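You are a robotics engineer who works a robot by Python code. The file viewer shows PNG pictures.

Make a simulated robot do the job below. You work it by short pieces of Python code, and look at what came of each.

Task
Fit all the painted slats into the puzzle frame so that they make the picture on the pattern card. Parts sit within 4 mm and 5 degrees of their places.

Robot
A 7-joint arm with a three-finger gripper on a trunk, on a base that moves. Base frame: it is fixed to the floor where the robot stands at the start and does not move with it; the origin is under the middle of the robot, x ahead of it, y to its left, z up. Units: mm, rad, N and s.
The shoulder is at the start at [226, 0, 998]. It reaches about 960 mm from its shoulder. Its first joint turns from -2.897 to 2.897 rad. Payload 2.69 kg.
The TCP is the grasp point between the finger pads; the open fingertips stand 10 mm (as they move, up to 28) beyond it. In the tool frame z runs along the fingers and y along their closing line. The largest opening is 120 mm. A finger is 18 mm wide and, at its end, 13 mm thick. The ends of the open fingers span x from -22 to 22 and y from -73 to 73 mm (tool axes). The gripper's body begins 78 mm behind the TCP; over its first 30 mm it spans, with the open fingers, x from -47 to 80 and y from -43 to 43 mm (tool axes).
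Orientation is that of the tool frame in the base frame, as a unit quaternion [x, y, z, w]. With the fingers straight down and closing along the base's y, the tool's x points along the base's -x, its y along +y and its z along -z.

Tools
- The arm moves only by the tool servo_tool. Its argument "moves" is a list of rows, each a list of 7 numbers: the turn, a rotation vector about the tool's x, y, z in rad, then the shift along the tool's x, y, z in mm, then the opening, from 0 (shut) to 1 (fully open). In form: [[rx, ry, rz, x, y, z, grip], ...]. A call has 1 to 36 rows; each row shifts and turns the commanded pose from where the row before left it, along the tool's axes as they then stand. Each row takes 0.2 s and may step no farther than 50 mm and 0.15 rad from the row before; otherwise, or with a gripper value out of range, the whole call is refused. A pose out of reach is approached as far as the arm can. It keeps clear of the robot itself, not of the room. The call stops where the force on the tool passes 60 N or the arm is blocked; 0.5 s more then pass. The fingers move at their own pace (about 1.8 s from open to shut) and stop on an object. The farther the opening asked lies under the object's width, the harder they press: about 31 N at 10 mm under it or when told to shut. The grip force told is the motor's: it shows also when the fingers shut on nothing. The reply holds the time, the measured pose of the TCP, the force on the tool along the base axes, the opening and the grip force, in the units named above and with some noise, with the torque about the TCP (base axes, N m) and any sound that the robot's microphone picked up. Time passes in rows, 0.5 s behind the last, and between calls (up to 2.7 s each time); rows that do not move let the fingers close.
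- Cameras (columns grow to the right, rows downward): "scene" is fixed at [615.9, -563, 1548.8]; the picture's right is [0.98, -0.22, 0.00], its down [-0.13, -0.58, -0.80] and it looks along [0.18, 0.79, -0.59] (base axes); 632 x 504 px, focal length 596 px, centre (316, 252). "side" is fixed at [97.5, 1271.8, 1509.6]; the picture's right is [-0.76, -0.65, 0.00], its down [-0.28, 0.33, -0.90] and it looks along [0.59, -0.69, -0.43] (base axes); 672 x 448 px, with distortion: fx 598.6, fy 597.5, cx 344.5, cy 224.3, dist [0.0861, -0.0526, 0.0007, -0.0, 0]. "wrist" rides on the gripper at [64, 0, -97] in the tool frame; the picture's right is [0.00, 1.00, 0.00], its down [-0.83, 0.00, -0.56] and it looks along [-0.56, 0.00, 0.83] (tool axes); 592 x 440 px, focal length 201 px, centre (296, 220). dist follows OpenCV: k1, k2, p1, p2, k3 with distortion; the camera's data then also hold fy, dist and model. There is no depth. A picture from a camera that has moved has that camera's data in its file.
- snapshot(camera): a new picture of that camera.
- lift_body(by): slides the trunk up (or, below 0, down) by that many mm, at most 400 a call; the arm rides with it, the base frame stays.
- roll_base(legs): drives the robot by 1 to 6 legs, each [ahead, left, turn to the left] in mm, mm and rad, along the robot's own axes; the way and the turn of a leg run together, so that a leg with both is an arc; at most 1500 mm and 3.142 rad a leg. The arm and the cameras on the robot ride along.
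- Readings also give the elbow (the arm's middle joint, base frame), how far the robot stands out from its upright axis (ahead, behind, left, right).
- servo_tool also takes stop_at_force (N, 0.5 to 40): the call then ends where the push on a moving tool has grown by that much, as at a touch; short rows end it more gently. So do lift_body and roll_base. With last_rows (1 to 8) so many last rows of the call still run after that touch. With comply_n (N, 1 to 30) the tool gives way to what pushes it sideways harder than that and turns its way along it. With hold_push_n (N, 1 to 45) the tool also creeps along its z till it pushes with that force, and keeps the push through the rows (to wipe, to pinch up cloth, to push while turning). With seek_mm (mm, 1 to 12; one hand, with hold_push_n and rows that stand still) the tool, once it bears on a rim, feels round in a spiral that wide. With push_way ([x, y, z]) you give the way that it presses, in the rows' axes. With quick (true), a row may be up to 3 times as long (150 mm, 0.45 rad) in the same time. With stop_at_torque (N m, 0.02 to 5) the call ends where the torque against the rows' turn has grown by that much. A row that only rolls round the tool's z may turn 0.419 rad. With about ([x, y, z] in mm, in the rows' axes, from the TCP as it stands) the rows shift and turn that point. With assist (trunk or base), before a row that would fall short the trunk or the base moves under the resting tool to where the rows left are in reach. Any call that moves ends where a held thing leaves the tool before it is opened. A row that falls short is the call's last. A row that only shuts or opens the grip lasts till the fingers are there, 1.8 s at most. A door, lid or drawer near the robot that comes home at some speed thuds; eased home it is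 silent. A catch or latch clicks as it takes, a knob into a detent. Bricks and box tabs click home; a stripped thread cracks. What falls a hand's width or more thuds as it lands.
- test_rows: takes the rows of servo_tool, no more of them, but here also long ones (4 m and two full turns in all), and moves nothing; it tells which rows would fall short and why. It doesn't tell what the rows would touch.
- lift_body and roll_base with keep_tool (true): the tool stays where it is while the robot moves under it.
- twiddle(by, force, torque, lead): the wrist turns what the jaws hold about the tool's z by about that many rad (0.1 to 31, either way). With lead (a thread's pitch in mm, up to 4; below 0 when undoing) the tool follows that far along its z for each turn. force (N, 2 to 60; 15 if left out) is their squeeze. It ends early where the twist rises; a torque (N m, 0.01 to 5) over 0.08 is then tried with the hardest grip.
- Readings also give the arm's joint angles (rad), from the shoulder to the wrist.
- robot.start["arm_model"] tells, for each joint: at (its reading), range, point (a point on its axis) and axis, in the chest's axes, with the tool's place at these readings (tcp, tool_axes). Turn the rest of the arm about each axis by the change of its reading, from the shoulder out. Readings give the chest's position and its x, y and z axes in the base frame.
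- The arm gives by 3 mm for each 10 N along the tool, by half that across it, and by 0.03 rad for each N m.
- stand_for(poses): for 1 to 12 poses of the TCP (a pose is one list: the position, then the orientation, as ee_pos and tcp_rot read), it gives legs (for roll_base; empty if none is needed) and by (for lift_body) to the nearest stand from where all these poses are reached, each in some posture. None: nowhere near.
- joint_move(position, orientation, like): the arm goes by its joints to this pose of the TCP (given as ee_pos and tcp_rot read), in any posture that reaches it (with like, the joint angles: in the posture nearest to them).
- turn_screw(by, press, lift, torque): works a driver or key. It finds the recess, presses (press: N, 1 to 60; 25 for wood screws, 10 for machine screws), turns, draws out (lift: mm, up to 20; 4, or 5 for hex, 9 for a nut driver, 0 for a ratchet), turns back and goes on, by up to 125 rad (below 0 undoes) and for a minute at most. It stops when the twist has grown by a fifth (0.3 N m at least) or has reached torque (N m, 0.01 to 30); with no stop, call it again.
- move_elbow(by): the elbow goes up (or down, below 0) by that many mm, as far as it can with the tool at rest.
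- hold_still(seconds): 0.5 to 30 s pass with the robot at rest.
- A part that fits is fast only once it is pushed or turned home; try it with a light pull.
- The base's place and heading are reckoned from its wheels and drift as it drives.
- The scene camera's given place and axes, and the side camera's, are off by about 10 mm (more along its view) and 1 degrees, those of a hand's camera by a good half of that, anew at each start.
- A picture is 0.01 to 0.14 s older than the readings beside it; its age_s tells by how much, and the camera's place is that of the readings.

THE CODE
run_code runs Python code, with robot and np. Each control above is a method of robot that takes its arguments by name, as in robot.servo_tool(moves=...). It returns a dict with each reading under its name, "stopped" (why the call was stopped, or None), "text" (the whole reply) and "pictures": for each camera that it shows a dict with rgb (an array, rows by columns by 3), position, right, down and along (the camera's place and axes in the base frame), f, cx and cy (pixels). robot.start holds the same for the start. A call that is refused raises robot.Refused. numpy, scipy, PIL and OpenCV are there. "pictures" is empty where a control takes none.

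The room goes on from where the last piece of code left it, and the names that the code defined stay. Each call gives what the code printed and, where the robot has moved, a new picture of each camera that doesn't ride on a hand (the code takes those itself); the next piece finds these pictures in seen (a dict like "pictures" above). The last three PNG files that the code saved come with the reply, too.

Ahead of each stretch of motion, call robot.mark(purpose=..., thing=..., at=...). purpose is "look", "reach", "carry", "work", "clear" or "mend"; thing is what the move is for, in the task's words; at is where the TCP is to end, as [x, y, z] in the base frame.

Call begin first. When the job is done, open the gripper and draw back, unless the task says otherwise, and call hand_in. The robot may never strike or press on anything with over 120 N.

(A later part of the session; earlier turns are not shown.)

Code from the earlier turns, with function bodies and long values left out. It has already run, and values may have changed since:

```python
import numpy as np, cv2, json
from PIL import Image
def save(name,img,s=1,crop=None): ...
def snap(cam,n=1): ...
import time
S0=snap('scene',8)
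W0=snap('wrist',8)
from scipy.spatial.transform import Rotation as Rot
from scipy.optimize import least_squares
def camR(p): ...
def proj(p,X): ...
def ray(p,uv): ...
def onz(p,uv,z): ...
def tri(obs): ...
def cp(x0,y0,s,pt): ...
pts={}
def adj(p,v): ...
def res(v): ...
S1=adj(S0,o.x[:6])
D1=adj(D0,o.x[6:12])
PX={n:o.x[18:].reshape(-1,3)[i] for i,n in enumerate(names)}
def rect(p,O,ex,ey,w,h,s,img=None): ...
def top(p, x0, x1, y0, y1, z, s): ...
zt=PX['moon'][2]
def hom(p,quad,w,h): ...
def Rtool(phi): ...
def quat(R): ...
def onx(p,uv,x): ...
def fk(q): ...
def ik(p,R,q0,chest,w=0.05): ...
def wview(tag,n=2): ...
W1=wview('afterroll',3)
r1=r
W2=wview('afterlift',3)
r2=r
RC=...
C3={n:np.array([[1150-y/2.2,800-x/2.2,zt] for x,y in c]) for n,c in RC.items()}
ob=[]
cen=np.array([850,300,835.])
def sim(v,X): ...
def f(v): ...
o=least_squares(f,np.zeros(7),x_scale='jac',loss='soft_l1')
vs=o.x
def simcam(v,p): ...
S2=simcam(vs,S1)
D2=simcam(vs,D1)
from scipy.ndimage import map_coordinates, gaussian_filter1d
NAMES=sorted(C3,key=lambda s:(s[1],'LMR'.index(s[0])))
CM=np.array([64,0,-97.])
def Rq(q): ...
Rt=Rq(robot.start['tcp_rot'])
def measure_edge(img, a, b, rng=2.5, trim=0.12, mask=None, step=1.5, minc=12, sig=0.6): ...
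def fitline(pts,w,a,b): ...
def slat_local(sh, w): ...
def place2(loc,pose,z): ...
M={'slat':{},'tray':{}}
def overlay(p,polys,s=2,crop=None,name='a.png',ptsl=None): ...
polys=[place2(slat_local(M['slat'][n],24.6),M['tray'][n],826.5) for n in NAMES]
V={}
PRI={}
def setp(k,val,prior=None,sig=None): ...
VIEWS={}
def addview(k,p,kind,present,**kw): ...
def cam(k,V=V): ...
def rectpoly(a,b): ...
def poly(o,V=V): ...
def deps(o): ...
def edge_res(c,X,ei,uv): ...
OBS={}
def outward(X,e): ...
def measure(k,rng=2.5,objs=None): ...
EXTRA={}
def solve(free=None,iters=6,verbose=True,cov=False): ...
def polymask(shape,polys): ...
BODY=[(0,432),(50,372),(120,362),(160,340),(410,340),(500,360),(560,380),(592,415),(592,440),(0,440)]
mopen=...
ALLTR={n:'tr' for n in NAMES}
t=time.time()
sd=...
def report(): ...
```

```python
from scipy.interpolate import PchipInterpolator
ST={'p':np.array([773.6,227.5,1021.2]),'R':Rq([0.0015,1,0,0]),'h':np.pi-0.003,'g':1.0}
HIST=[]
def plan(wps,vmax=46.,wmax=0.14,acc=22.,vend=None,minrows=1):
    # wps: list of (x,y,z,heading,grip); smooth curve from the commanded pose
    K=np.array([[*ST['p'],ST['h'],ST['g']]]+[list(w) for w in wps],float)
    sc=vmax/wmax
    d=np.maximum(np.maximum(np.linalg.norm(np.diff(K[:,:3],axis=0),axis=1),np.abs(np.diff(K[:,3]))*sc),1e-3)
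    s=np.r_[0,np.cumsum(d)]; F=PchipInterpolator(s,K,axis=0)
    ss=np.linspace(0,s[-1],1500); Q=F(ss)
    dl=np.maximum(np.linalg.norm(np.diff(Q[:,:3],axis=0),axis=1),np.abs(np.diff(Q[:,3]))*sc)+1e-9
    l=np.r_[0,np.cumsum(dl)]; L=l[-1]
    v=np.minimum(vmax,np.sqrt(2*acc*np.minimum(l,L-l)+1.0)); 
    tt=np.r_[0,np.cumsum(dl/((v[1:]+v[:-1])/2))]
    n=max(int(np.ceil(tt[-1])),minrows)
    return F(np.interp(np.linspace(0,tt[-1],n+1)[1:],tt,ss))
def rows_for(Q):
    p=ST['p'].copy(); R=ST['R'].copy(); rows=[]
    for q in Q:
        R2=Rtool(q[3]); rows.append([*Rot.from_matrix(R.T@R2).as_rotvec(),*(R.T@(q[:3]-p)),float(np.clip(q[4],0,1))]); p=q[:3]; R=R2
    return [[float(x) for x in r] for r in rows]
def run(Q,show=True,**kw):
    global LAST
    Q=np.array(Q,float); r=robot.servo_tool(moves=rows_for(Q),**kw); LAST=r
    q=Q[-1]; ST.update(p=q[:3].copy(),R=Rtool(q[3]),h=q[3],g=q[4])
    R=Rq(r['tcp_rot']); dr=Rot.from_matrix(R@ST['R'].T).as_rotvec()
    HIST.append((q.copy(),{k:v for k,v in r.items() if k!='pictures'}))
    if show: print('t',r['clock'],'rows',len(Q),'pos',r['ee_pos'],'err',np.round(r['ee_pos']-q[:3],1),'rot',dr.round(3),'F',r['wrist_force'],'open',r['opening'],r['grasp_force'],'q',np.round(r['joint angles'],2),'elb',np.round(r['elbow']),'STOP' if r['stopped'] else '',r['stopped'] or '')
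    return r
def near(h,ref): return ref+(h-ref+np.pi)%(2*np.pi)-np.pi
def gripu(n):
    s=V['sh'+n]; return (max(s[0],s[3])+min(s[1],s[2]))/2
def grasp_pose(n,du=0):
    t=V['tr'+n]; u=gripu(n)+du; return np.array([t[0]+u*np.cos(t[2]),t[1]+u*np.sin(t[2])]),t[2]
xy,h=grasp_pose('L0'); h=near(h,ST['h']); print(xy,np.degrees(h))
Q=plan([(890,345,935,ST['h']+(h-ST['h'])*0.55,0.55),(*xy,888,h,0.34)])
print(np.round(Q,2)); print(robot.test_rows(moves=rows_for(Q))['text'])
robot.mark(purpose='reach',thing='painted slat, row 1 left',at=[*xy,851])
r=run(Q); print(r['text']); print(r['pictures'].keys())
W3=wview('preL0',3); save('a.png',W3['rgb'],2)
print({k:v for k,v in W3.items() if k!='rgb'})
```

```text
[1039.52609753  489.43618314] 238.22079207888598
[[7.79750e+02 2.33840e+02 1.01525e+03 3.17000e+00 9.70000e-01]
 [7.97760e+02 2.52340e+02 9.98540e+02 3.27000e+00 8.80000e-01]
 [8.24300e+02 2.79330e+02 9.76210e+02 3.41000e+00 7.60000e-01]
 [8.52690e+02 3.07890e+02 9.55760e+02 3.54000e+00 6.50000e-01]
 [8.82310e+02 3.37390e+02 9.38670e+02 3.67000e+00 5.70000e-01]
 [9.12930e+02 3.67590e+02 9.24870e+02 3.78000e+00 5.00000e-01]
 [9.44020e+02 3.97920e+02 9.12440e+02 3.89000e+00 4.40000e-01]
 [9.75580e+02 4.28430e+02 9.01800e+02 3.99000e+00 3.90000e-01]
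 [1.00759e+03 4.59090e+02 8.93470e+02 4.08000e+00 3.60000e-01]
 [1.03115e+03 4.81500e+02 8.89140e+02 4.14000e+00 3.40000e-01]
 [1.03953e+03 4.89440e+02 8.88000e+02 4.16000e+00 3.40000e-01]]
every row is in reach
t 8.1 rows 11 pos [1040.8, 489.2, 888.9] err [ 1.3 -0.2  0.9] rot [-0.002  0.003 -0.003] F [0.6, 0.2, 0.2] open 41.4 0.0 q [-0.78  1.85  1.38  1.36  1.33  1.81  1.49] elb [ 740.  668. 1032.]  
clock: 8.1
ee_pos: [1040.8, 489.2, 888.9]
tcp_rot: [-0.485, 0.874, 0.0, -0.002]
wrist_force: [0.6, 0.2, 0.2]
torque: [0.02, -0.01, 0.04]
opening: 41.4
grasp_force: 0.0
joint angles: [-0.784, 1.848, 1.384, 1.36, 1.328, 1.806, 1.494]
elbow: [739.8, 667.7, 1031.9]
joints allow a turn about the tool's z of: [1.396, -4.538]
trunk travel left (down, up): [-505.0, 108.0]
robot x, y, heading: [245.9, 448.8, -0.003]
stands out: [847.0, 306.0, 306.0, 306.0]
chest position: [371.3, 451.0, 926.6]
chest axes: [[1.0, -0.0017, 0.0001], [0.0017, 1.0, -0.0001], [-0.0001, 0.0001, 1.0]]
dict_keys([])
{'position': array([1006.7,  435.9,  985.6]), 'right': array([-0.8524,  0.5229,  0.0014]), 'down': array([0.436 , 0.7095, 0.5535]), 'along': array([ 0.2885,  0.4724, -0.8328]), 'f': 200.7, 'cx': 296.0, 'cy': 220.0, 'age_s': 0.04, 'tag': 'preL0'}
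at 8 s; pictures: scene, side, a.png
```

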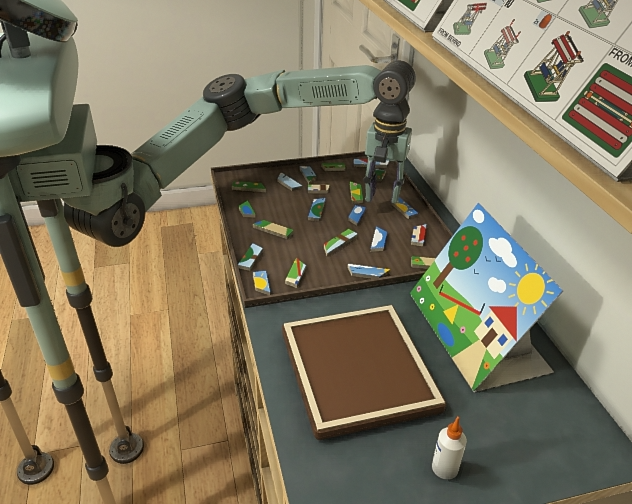

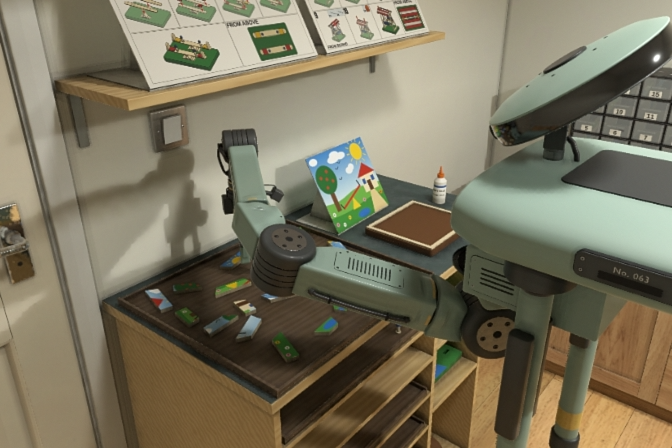

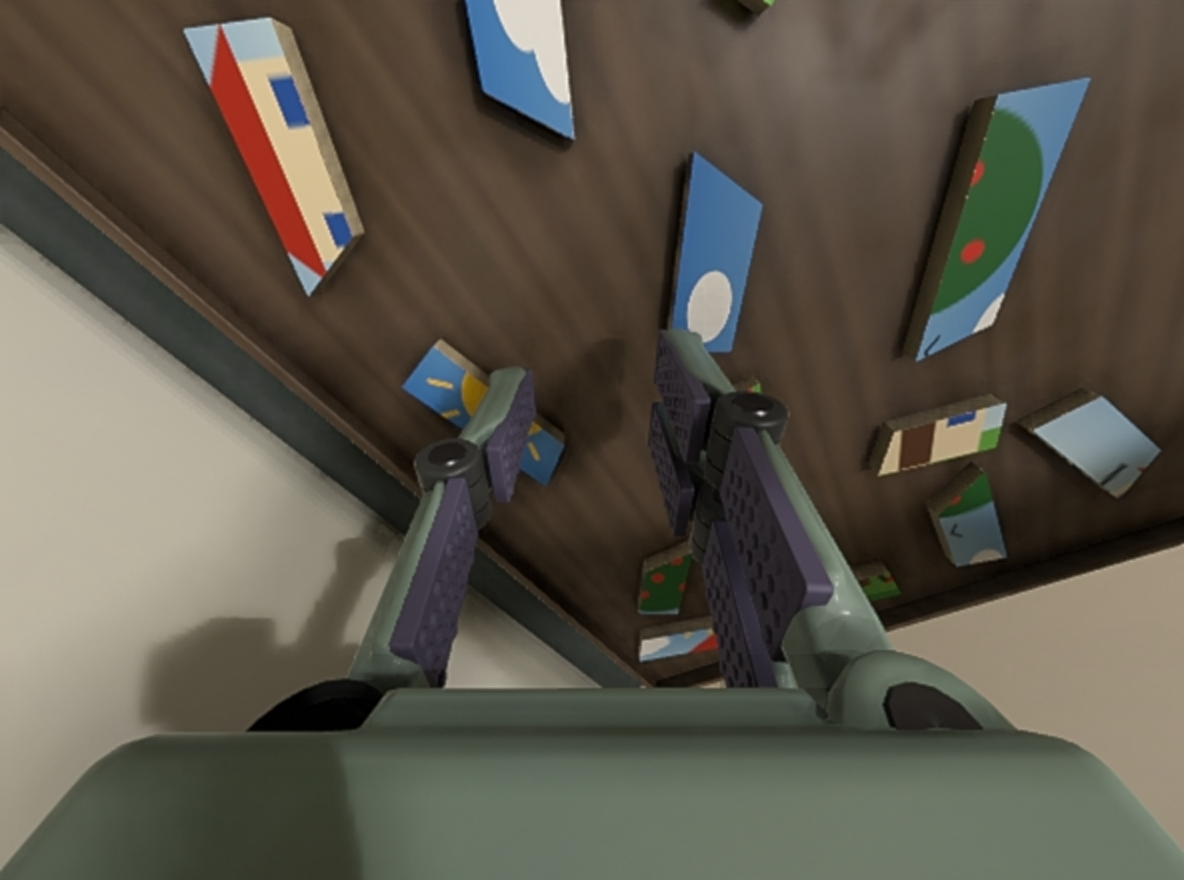

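```python
S3=snap('scene',3)
save('a.png',np.vstack([S0['rgb'][150:300,220:450],S3['rgb'][150:300,220:450]]),4)
p=dict(W3); VIEWS.pop('W3',None); addview('W3',W3,'wrist',ALLTR)
overlay(cam('W3')|{'rgb':W3['rgb']},[poly(('tr',n)) for n in NAMES],2,None,'b.png')
```

```text
at 8 s; pictures: a.png, b.png
```

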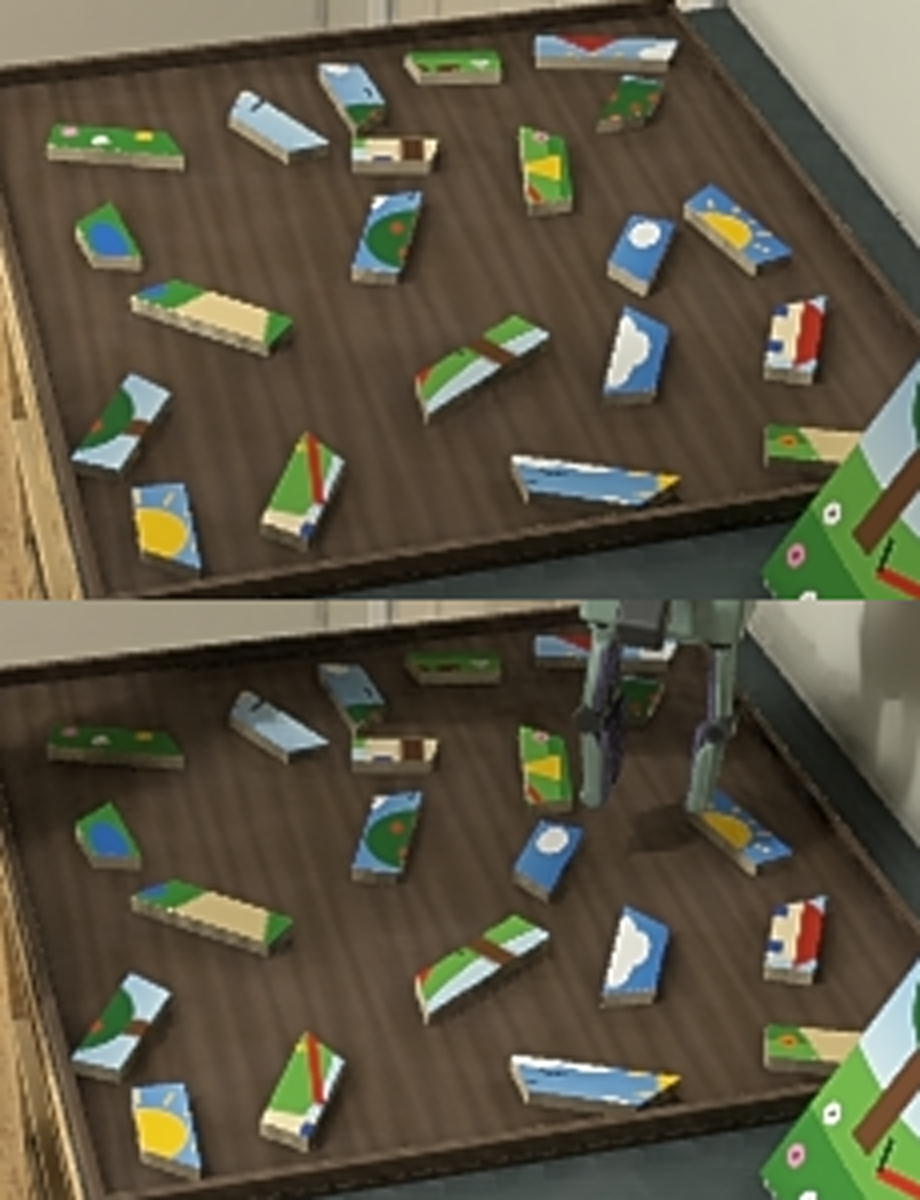

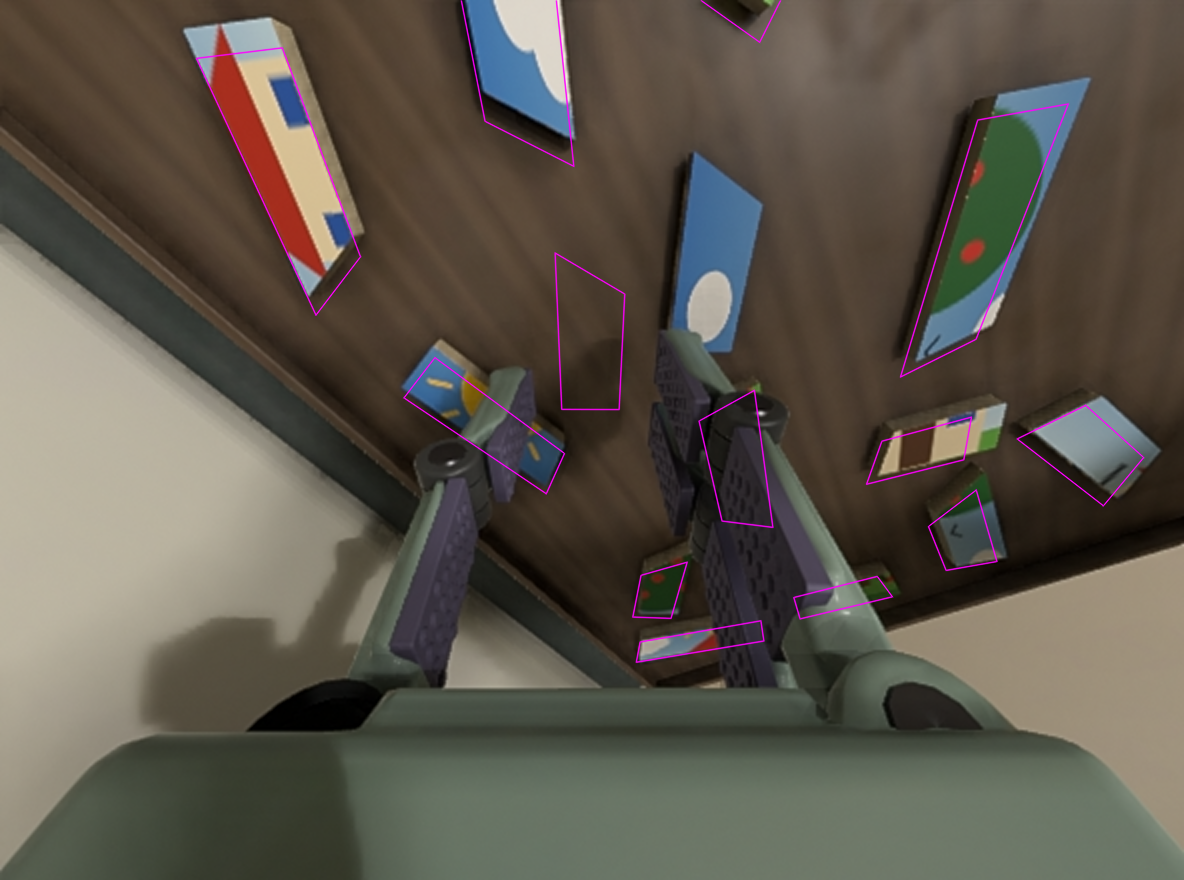

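```python
for k in ['S0','D0','W1','W2']:
    VIEWS[k]['present'].pop('L0',None); OBS.pop((k,('tr','L0')),None)
tmp=[('R3',0,(309,296)),('R3',1,(183,29)),('R3',2,(271,18)),('L1',0,(1090,78)),('L1',2,(916,361)),('L1',3,(998,94)),('M0',0,(481,93)),('M0',3,(574,139)),('R0',1,(402,386)),('R0',2,(440,341)),('R0',0,(547,485)),('R4',3,(877,475)),('R4',2,(1003,448)),('L0',1,(694,152)),('L0',2,(762,205)),('L0',3,(731,351))]
setp('trL0',[990,478,V['trL0'][2]],sig=[40,40,.3])
for i,(n,j,q) in enumerate(tmp):
    EXTRA['tmp%d'%i]=(lambda V,n=n,j=j,q=q:(proj(cam('W3'),poly(('tr',n))[j])-np.array(q)/2)/0.7,['mount','camW3']+deps(('tr',n)))
solve(iters=8)
print([np.round(EXTRA['tmp%d'%i][0](V)*0.7,1).tolist() for i in range(len(tmp))])
for i in range(len(tmp)): EXTRA.pop('tmp%d'%i)
m41=polymask((440,592),[BODY,[(264,184),(268,206),(256,250),(244,256),(222,342),(175,340),(212,250),(207,226),(226,217),(247,185)],[(330,165),(348,166),(368,195),(392,202),(393,222),(446,328),(505,368),(364,344),(338,268),(323,220),(326,190)]])
VIEWS['W3']['mask']=m41
for rng in(3,2,1.5):
    for k in VIEWS: measure(k,rng)
    sd=solve(cov=True)
report()
for k in VIEWS: print(k,V['cam'+k].round(4))
def ov(k,objs=None,s=2,crop=None,name='a.png'):
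    vw=VIEWS[k]
    if objs is None: objs=[('fo',''),('fi','')]+[(t,n) for n,t in vw['present'].items()]
    P=[q for o in objs if (k,o) in OBS for q in OBS[(k,o)][1]]
    overlay(cam(k)|{'rgb':vw['p']['rgb']},[poly(o) for o in objs],s,crop,name,P)
ov('W3')
save('b.png',W3['rgb']*1.8,8,(230,150,380,280))
save('c.png',np.hstack([W2['rgb'][170:300,130:215],W2['rgb'][170:300,380:480]])*1.5,7)
```

```text
n 560 med|r| 0.077 p90 0.446
[[0.5, 0.8], [0.3, -0.1], [0.7, -0.8], [0.6, -0.8], [-0.7, 0.6], [-0.8, 0.2], [0.9, -0.3], [0.3, 0.4], [0.4, -0.4], [-2.3, 1.3], [-0.3, 0.8], [-0.3, 0.0], [-0.6, -0.9], [-0.3, 0.2], [0.6, -0.2], [-0.3, -0.0]]
n 640 med|r| 0.087 p90 0.556
n 644 med|r| 0.089 p90 0.471
n 642 med|r| 0.089 p90 0.448
w [25.1564] [0.0681]
ztray [831.2805] [3.3549]
zrim [842.0196] [3.3541]
fr [864.1532  59.1946  -1.5306] [1.778  1.3382 0.0033]
fdim [221.9125 197.2234 201.7012 176.2843] [0.5043 0.4613 0.4615 0.4239]
mount [-1.1119e+00  2.9838e+00  2.6054e+00 -2.0000e-04  3.2000e-03 -4.4000e-03] [9.2670e-01 2.0956e+00 2.8340e+00 7.0000e-04 1.9000e-03 2.7000e-03]
0 [(66.0, 51.9), (57.4, 81.4), (79.4, 69.5)] 202.7
1 [(72.2, 84.3), (84.1, 53.8), (45.7, 64.0)] 202.0
2 [(41.6, 56.9), (68.7, 44.7), (83.2, 91.8)] 193.5
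3 [(74.5, 66.8), (55.6, 81.5), (71.4, 53.3)] 201.6
4 [(95.1, 77.7), (61.3, 72.5), (45.2, 51.4)] 201.6
5 [(50.7, 57.0), (87.2, 68.5), (73.0, 85.4)] 210.9
6 [(65.7, 80.9), (59.8, 32.8), (75.1, 86.9)] 200.6
S0 [ 8.3240e+00  3.7215e+00 -1.9470e+00  4.0000e-04 -1.1000e-03  5.1000e-03]
D0 [ 3.72920e+00 -2.02635e+01 -6.18100e+00  2.40000e-03 -4.60000e-03
  6.00000e-03]
W1 [-0.2782 -0.138  -0.1686 -0.0012  0.0005  0.0006]
W2 [ 4.690e-02  2.324e-01  5.755e-01  1.700e-03 -7.000e-04 -3.000e-04]
W3 [ 2.298e-01  1.752e-01 -4.137e-01 -4.000e-04 -3.000e-04 -2.000e-04]
at 8 s; pictures: a.png, b.png, c.png
```

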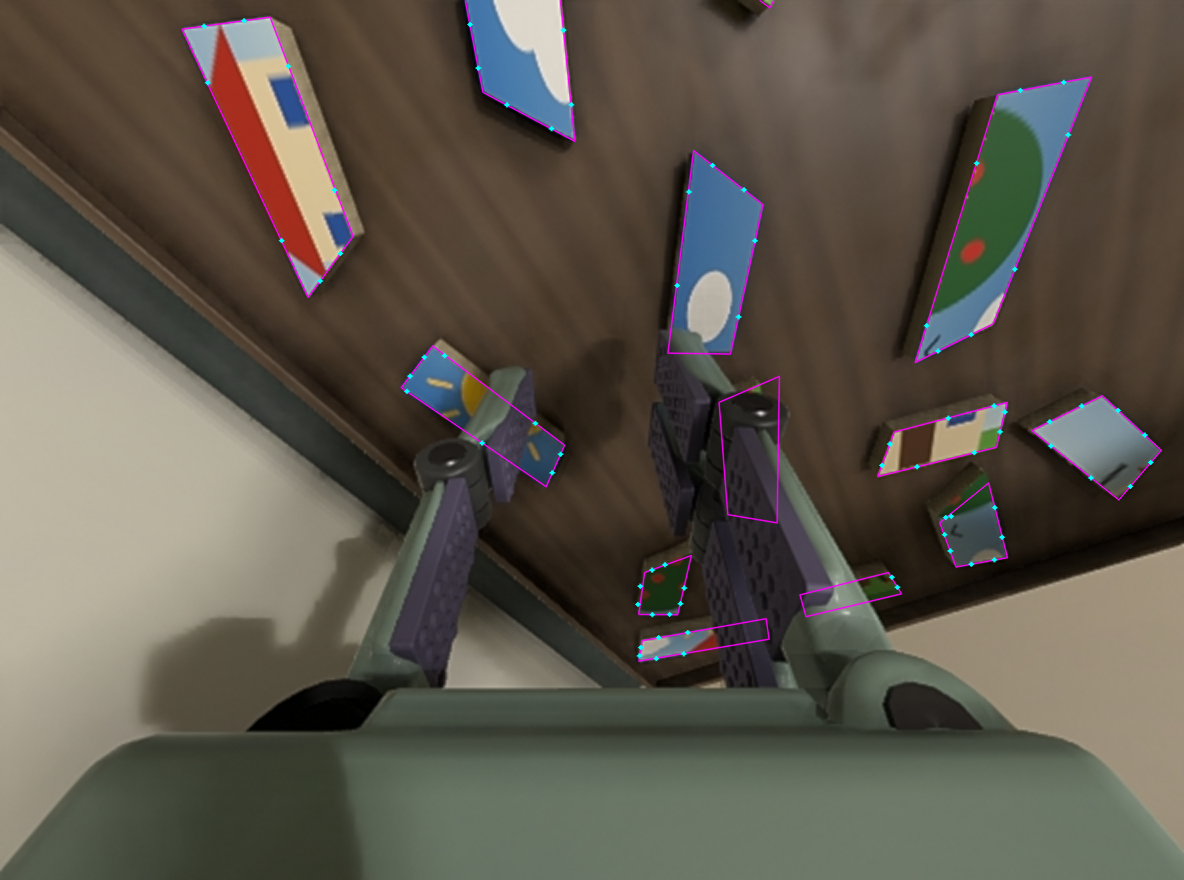

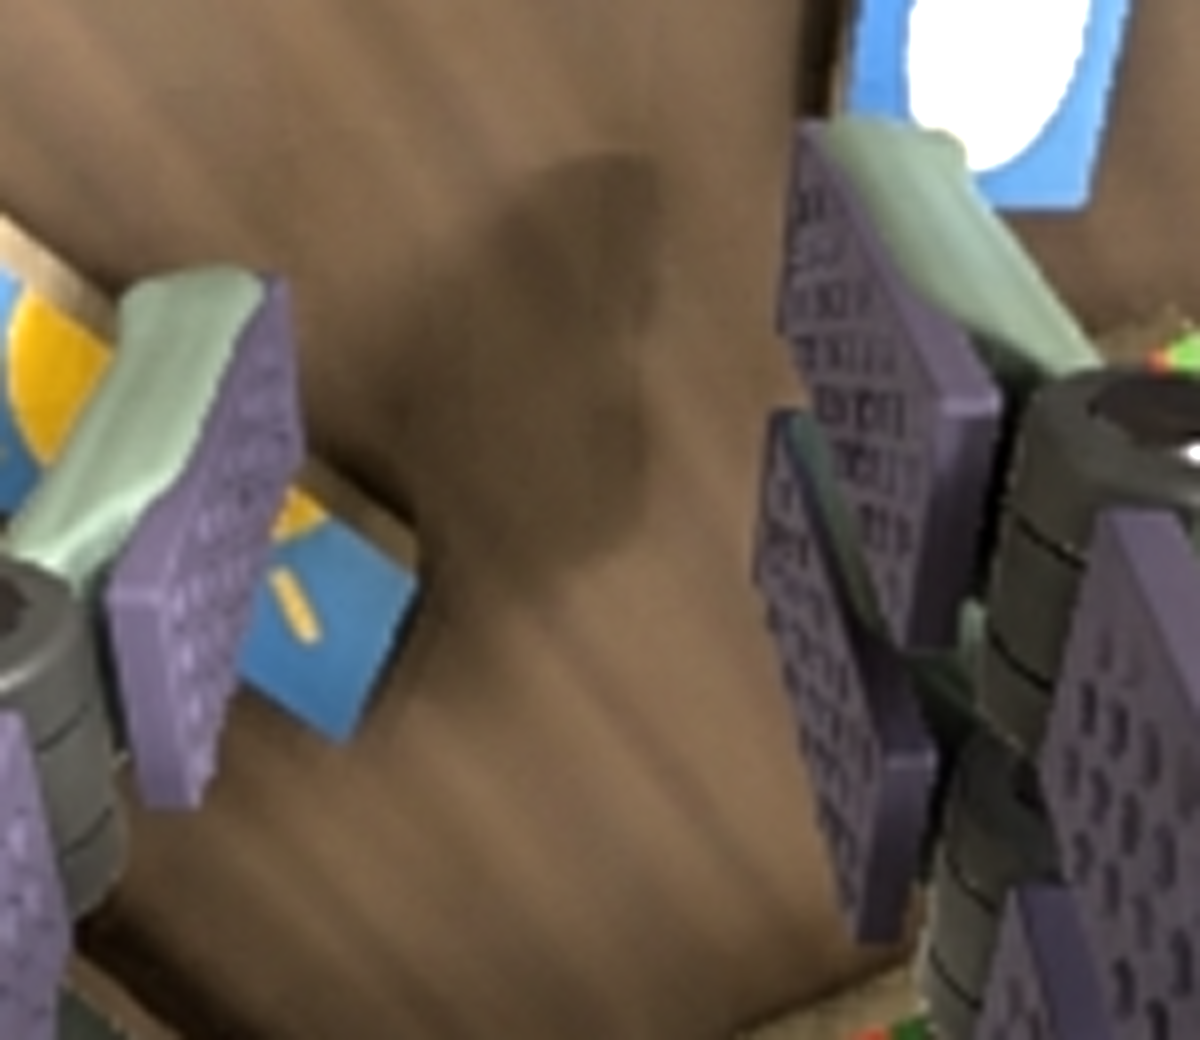

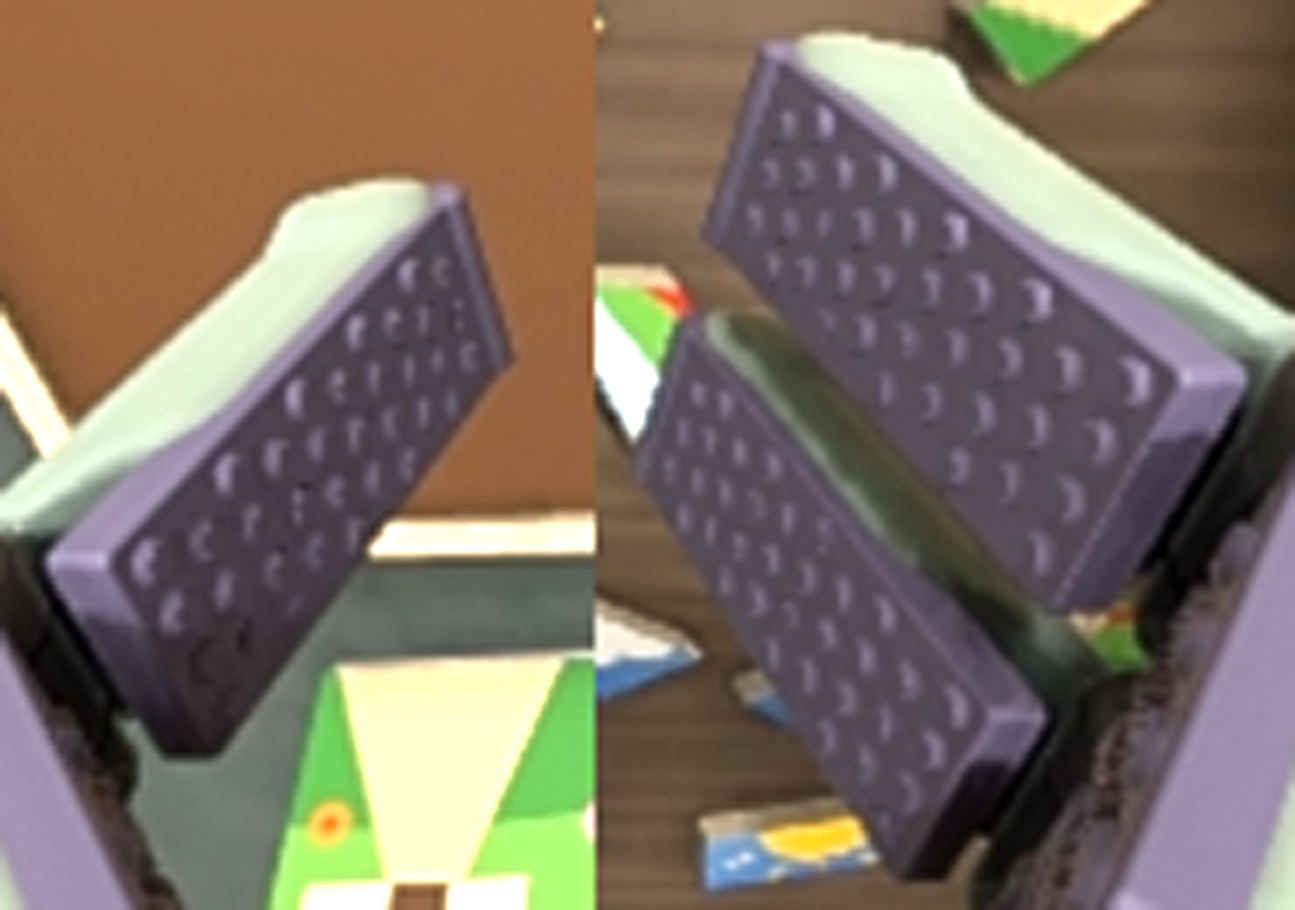

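```python
r3=LAST
rel=[]
for W,r_ in[(W0,robot.start),(W1,r1),(W2,r2),(W3,r3)]:
    Rt=Rq(r_['tcp_rot']); rel.append(((W['position']-r_['ee_pos'])@Rt,camR(W)@Rt))
    print(rel[-1][0].round(2),Rot.from_matrix(rel[-1][1]).as_rotvec().round(4))
RC0=Rot.from_matrix(np.array([x[1] for x in rel])).mean().as_matrix()  # told camera axes in the tool frame
print(RC0.round(4))
fo=[(9,-1,(196.1,197.1)),(-9,-1,(203.3,221.7)),(22,1,(403.9,176.9)),(4,1,(395.7,204)),(-4,1,(392.4,215.7)),(-22,1,(385.7,237.1))]
f41=[(9,-1,(265.6,185.3)),(-9,-1,(268,207.8)),(22,1,(329.6,165.6)),(4,1,(327.4,190.6)),(-4,1,(326.6,201.9)),(-22,1,(324.3,221.9))]
def toolcam(pos,rv):
    R=cv2.Rodrigues(np.array(rv,float))[0].T@RC0
    return dict(position=np.array(pos),right=R[0],down=R[1],along=R[2],f=200.7,cx=296,cy=220)
def f(v):
    c=toolcam(v[:3],v[3:6]); r=[]
    for L,op,z in[(fo,120.1,10.),(f41,41.4,v[6])]:
        for x,s,uv in L: r+=list((proj(c,[np.sign(x)*(abs(x)+v[8]*(1 if abs(x)!=4 else -1)),s*(op/2+v[7]),z])-uv)/0.3)
    return np.r_[r,(v[3:6]-V['mount'][3:])/0.003,v[7]/0.5,v[8]/0.5]
o=least_squares(f,np.r_[64,0,-97,0,0,0,27,0,0]); print(o.x.round(4),np.sqrt(np.diag(np.linalg.inv(o.jac.T@o.jac))).round(3)); print((o.fun[:24]*0.3).round(1))
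print('BA mount pos',CM+V['mount'][:3]@RC0)
```

```text
[ 66.1    0.27 -97.9 ] [ 0.4621  0.4598 -1.5156]
[ 6.38e+01  4.00e-02 -9.75e+01] [ 0.4642  0.4594 -1.5156]
[ 65.2    0.34 -96.  ] [ 0.4614  0.4606 -1.5144]
[ 63.61   0.92 -96.48] [ 0.463   0.4606 -1.5137]
[[ 6.400e-03  1.000e+00  2.000e-04]
 [-8.312e-01  5.400e-03 -5.560e-01]
 [-5.559e-01  3.400e-03  8.312e-01]]
[ 6.39790e+01 -1.17640e+00 -9.72164e+01  1.20000e-03  8.00000e-04
  5.30000e-03  2.82393e+01  2.26700e-01 -2.92100e-01] [0.336 0.414 0.359 0.003 0.003 0.001 0.284 0.131 0.067]
[-0.1  0.2  0.1 -0.2  0.5 -0.1  0.1 -0.1 -0.4  0.1 -0.5  0.2  0.2 -0.5
 -0.2 -0.5  0.3  0.3  0.   0.3 -0.3  0.   0.1  0.3]
BA mount pos [ 60.06437097  -1.08689989 -96.49347233]
at 8 s; pictures: none, as the robot has not moved
```

```python
CM=np.array([64.2,0.2,-97.])
setp('fing',[28,0.2,-0.3],sig=[2,.5,.5])
def fing_res(V):
    m=V['mount']; c=toolcam(CM+m[:3]@RC0,m[3:]); r=[]; v=V['fing']
    for L,op,z in[(fo,120.1,10.),(f41,41.4,v[0])]:
        for x,s,uv in L: r+=list((proj(c,[np.sign(x)*(abs(x)+v[2]*(1 if abs(x)!=4 else -1)),s*(op/2+v[1]),z])-uv)/0.5)
    return np.array(r)
EXTRA['fing']=(fing_res,['mount','fing'])
for rng in(2,1.5):
    for k in VIEWS: measure(k,rng)
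    sd=solve(cov=True)
report(); print(V['fing'])
for k in VIEWS: print(k,V['cam'+k].round(4))
# thickness: profile down the visible side faces
def side_profile(k,X,e,zs):
    c=cam(k); img=VIEWS[k]['p']['rgb'].astype(np.float32); t=np.linspace(.2,.8,25)
    P=X[e]+t[:,None]*(X[(e+1)%4]-X[e]); Q=P[None]-np.array([0,0,1.])*zs[:,None,None]
    uv=(proj(c,Q)-.5).astype(np.float32)
    return cv2.remap(img,uv[...,0],uv[...,1],cv2.INTER_CUBIC).mean(1)
zs=np.arange(-4,18,.25)
for k,n,e in[('W3','R3',2),('W3','R0',1),('W3','R4',0),('W3','L1',2),('W3','M3',3),('W2','R6',2),('S0','R6',2),('S0','L6',2),('D0','M5',0),('S0','R2',0)]:
    pr=side_profile(k,poly(('tr',n)),e,zs).mean(1); g=np.gradient(pr); i=np.argmin(np.where(zs>5,g,0)); print(k,n,zs[i],round(g[i],1))
zs=np.arange(-6,10,.5)
for k,e in[('S0',3),('W2',1),('W2',0),('D0',0),('D0',1)]:
    print(k,e,side_profile(k,poly(('fi','')),e,zs).mean(1).round().astype(int).tolist())
print(V['trL0'],sd['trL0'])
```

```text
n 640 med|r| 0.089 p90 0.433
n 638 med|r| 0.087 p90 0.392
w [25.1389] [0.0505]
ztray [831.9534] [0.6066]
zrim [842.6621] [0.6072]
fr [858.5742  58.0216  -1.5406] [0.5779 0.4286 0.0014]
fdim [221.7684 197.0856 201.5702 176.1601] [0.3298 0.2929 0.3046 0.278 ]
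mount [-9.082e-01  1.594e-01  1.147e-01 -1.000e-04 -2.300e-03  4.000e-03] [0.1553 0.1528 0.4869 0.0007 0.0009 0.0012]
0 [(66.0, 51.9), (57.4, 81.3), (79.3, 69.4)] 202.7
1 [(72.1, 84.2), (84.1, 53.7), (45.7, 63.9)] 201.9
2 [(40.6, 58.5), (73.7, 47.1), (83.1, 91.8)] 197.4
3 [(74.5, 66.7), (55.6, 81.4), (71.4, 53.3)] 201.4
4 [(95.0, 77.7), (61.3, 72.4), (45.2, 51.4)] 201.4
5 [(50.9, 56.8), (86.7, 68.6), (73.0, 85.3)] 210.7
6 [(65.7, 80.9), (59.7, 32.8), (75.1, 86.8)] 200.5
[28.0674172   0.15574787 -0.31271346]
S0 [-3.2234e+00  5.2064e+00 -1.8337e+00  5.0000e-04 -1.1000e-03 -4.9000e-03]
D0 [ 1.06346e+01 -1.47802e+01 -5.89390e+00  2.60000e-03 -4.70000e-03
 -3.90000e-03]
W1 [-0.3118 -0.1296 -0.2251 -0.0012  0.0006  0.0007]
W2 [ 1.410e-02  2.415e-01  5.601e-01  1.600e-03 -7.000e-04 -2.000e-04]
W3 [ 4.152e-01  3.511e-01 -3.441e-01 -4.000e-04 -5.000e-04 -2.000e-04]
W3 R3 8.75 -11.9
W3 R0 17.5 -0.0
W3 R4 8.5 -2.3
W3 L1 8.5 -4.1
W3 M3 7.0 -1.3
W2 R6 8.5 -3.5
S0 R6 9.25 -7.9
S0 L6 9.25 -5.4
D0 M5 6.25 -4.5
S0 R2 9.0 -4.4
S0 3 [183, 180, 180, 181, 185, 190, 195, 196, 192, 180, 160, 134, 107, 81, 59, 45, 37, 35, 36, 40, 43, 47, 51, 54, 56, 57, 58, 58, 59, 60, 60, 61]
W2 1 [193, 192, 191, 192, 193, 196, 199, 201, 200, 193, 179, 156, 129, 103, 81, 67, 59, 56, 55, 56, 58, 59, 60, 61, 62, 63, 64, 65, 65, 66, 66, 66]
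W2 0 [155, 155, 155, 155, 156, 156, 157, 156, 153, 149, 144, 139, 133, 126, 118, 110, 101, 93, 84, 76, 68, 62, 58, 56, 56, 55, 56, 56, 57, 59, 60, 61]
D0 0 [166, 169, 172, 172, 171, 169, 165, 161, 155, 148, 140, 132, 123, 114, 104, 95, 87, 79, 72, 67, 62, 58, 55, 53, 52, 52, 52, 53, 54, 55, 56, 57]
D0 1 [92, 105, 118, 131, 143, 152, 159, 161, 159, 154, 145, 134, 121, 108, 95, 84, 74, 66, 60, 56, 54, 52, 52, 53, 53, 55, 56, 57, 58, 59, 60, 60]
[987.15253341 485.19188798  -2.14169427] [1.14419202 1.72606564 0.00437697]
at 8 s; pictures: none, as the robot has not moved
```

```python
ZT=27.7
xy,h=grasp_pose('L0'); h=near(h,ST['h']); zg=V['ztray'][0]-4.5+ZT; print(xy,h,zg)
robot.mark(purpose='reach',thing='painted slat, row 1 left',at=[*xy,zg])
Q=plan([(xy[0]+6,xy[1]+0.5,878,h,0.33),(*xy,866,h,0.32),(*xy,zg,h,0.32)],acc=14)
print(Q.round(1))
r=run(Q)
W4=wview('atL0',3); 
addview('W4',W4,'wrist',ALLTR,mask=m41)
measure('W4',4); solve(['camW4']); 
for rng in(2,1.5):
    measure('W4',rng); sd=solve(cov=True)
report()
for k in VIEWS: print(k,V['cam'+k].round(4))
ov('W4'); save('b.png',W4['rgb']*1.5,6,(220,90,390,260))
def toolpose(k):
    c=cam(k); m=V['mount']; t=toolcam(CM+m[:3]@RC0,m[3:]); R=camR(c).T@camR(t); return c['position']-R@t['position'],R
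p,R=toolpose('W4'); print(p,(poly(('tr','L0'))-p)@R)
```

```text
[989.05233804 488.1499972 ] 4.141491039055929 855.1534134570969
[[1.0333e+03 4.8940e+02 8.8790e+02 4.2000e+00 3.0000e-01]
 [1.0166e+03 4.8920e+02 8.8610e+02 4.1000e+00 3.0000e-01]
 [9.9390e+02 4.8860e+02 8.7690e+02 4.1000e+00 3.0000e-01]
 [9.8910e+02 4.8810e+02 8.6130e+02 4.1000e+00 3.0000e-01]
 [9.8910e+02 4.8810e+02 8.5520e+02 4.1000e+00 3.0000e-01]]
t 9.7 rows 5 pos [988.6, 487.6, 854.1] err [-0.5 -0.5 -1.1] rot [-0.003  0.001 -0.004] F [0.1, -0.1, 1.2] open 38.0 0.0 q [-0.92  1.8   1.37  1.63  1.32  1.75  1.38] elb [ 709.  706. 1017.]  
n 60 med|r| 0.101 p90 0.556
n 698 med|r| 0.092 p90 0.363
n 698 med|r| 0.092 p90 0.368
w [25.0249] [0.0386]
ztray [831.7614] [0.5474]
zrim [842.4692] [0.5559]
fr [858.5426  57.8799  -1.5402] [0.5706 0.4029 0.0013]
fdim [221.766  197.0714 201.5688 176.1543] [0.2962 0.2655 0.2744 0.2553]
mount [-9.570e-01  2.033e-01  2.089e-01  1.000e-04 -2.000e-03  3.800e-03] [0.1445 0.1462 0.4821 0.0006 0.0008 0.0011]
0 [(66.0, 51.9), (57.3, 81.1), (79.2, 69.4)] 202.4
1 [(72.2, 84.2), (84.0, 53.9), (45.8, 63.9)] 202.0
2 [(40.0, 59.7), (74.8, 46.6), (83.2, 91.7)] 198.0
3 [(74.5, 66.7), (55.5, 81.3), (71.5, 53.4)] 201.5
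4 [(94.8, 77.5), (61.3, 72.5), (45.1, 51.3)] 201.2
5 [(50.2, 57.4), (87.5, 68.1), (73.1, 85.3)] 210.8
6 [(65.7, 80.9), (59.7, 32.9), (75.1, 86.8)] 200.6
S0 [-2.9848e+00  5.0878e+00 -1.8565e+00  3.0000e-04 -1.0000e-03 -4.6000e-03]
D0 [ 1.04974e+01 -1.54863e+01 -6.66770e+00  2.50000e-03 -4.90000e-03
 -3.70000e-03]
W1 [-0.3693 -0.2184 -0.3771 -0.0015  0.0006  0.0007]
W2 [-9.520e-02  1.330e-01  4.064e-01  1.400e-03 -8.000e-04 -2.000e-04]
W3 [ 1.419e-01  2.629e-01 -4.508e-01 -7.000e-04 -6.000e-04 -2.000e-04]
W4 [ 0.4586  0.3065  0.4135  0.0006  0.0005 -0.    ]
[988.52730358 488.75956396 853.83071892] [[-25.66014771 -13.02391355  21.955095  ]
 [ 40.30751961 -13.26813219  22.25105974]
 [ 26.36548473  11.80871823  22.18793679]
 [-25.57080976  12.00099138  21.95492396]]
at 10 s; pictures: scene, side, a.png, b.png
```

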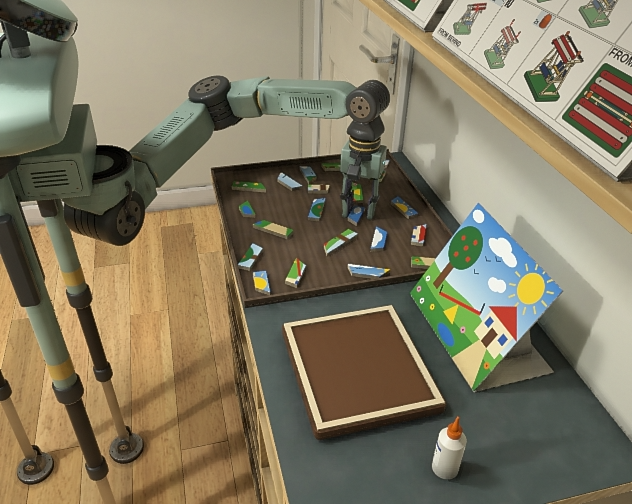

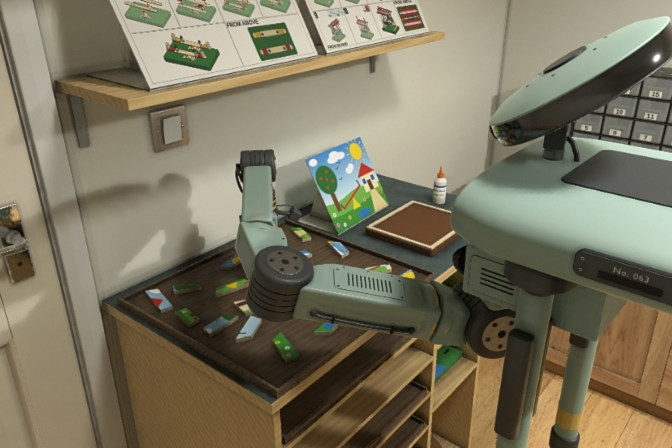

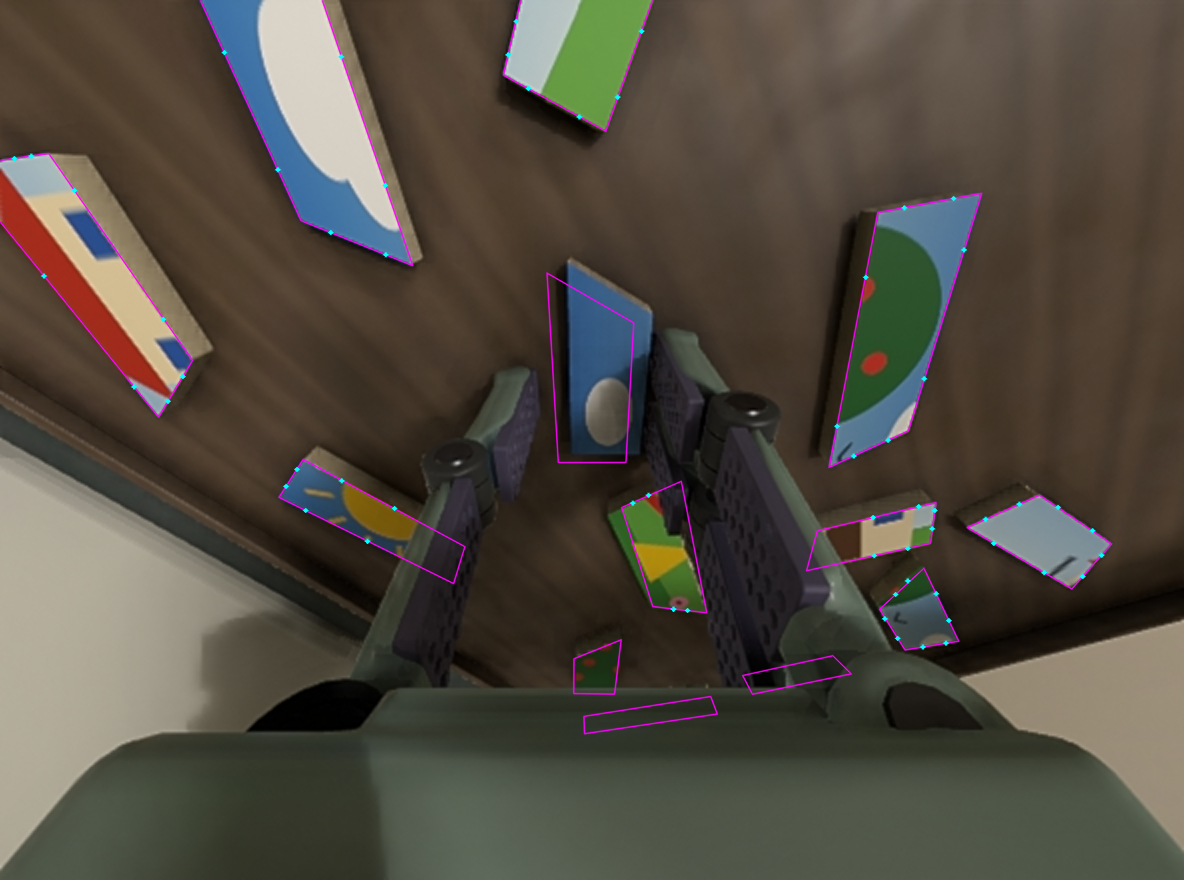

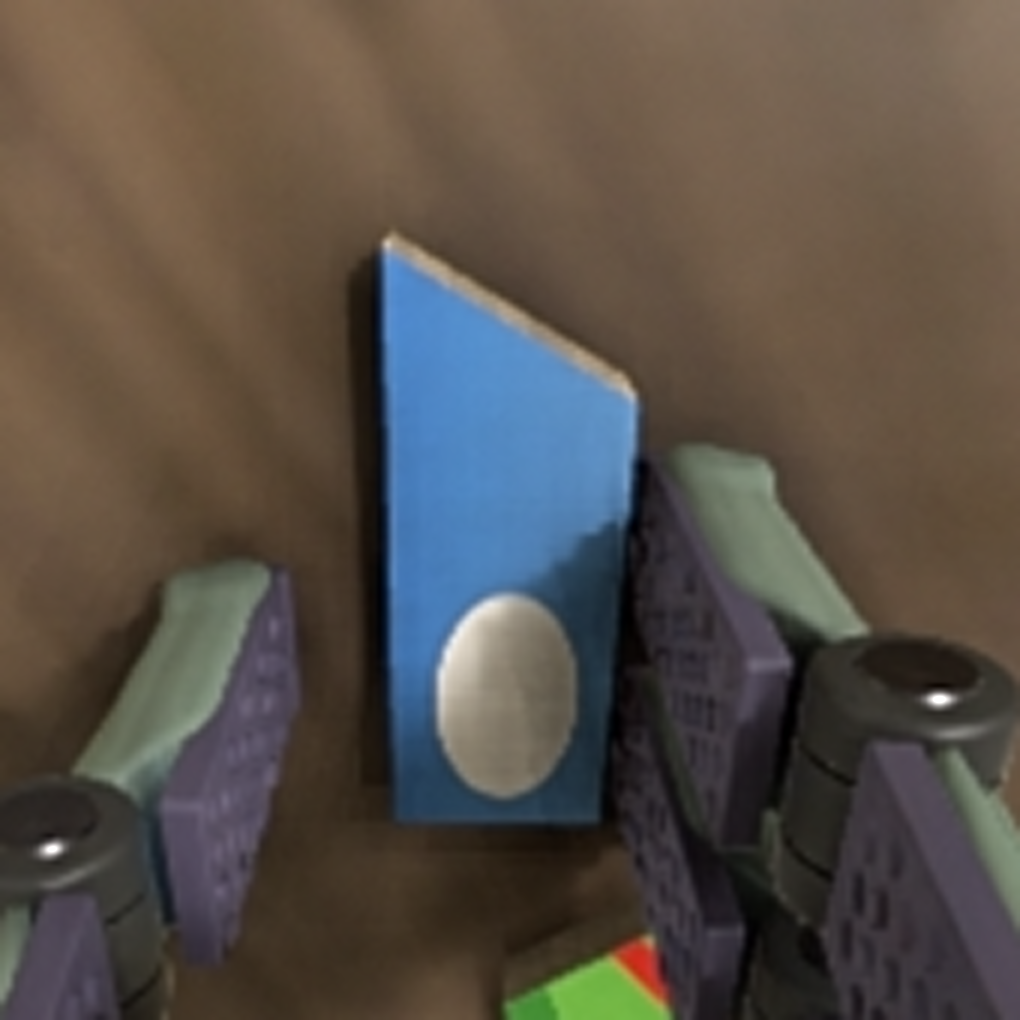

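```python
VIEWS['W3']['present'].pop('L0'); OBS.pop(('W3',('tr','L0')),None)
def init_slat(k,n,uvs,key=None):
    key=key or 'tr'+n
    X=onz(cam(k),np.array(uvs,float),V['ztray'][0])[:,:2]; L=slat_local(V['sh'+n],V['w'][0])
    a=X-X.mean(0); b=L-L.mean(0); th=np.arctan2((b[:,0]*a[:,1]-b[:,1]*a[:,0]).sum(),(a*b).sum())
    setp(key,[*X.mean(0),th],sig=[10,10,.2])
init_slat('W4','L0',[cp(220,90,6,q) for q in[(396,824),(382,247),(637,403),(600,824)]])
VIEWS['W4']['mask']=polymask((440,592),[BODY,[(264,184),(268,206),(256,250),(244,256),(222,342),(175,340),(212,250),(207,226),(226,217),(247,185)],[(333,165),(348,166),(368,195),(392,202),(393,222),(446,328),(505,368),(364,344),(338,268),(327,220),(330,190)]])
for rng in(2.5,1.5):
    measure('W4',rng); sd=solve(cov=True)
print(V['shL0'],V['w'],V['trL0'])
p,R=toolpose('W4'); print(p,(poly(('tr','L0'))-p)@R)
xy,h=grasp_pose('L0'); h=near(h,ST['h']); zg=ST['p'][2]+1.3; print(xy,h,zg)
robot.mark(purpose='reach',thing='painted slat, row 1 left',at=[*xy,zg])
GG=0.165
r=run([(*xy,zg,h,0.27),(*xy,zg,h,GG),(*xy,zg,h,GG)])
W5=wview('gripL0',3); save('a.png',W5['rgb']*1.5,6,(220,90,390,260))
```

```text
n 698 med|r| 0.091 p90 0.367
n 698 med|r| 0.091 p90 0.368
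[-28.93415938  35.95203782  21.91494625 -28.93282445] [25.02647521] [980.75883583 485.26904452  -2.15609452]
[988.52851215 488.76117428 853.82831939] [[-21.73344957  -8.21874502  21.97049449]
 [ 43.14907141  -7.46336417  22.26267479]
 [ 28.81818975  17.39821735  22.19749238]
 [-22.02670009  16.80626661  21.96852663]]
[982.69734209 488.19391154] 4.127090788027565 856.4534134570969
t 10.5 rows 3 pos [982.8, 488.1, 855.2] err [ 0.1 -0.1 -1.3] rot [-0.002  0.004 -0.   ] F [0.0, -0.4, 0.2] open 24.7 14.5 q [-0.93  1.8   1.36  1.66  1.31  1.75  1.39] elb [ 708.  710. 1019.]
at 11 s; pictures: scene, side, a.png
```

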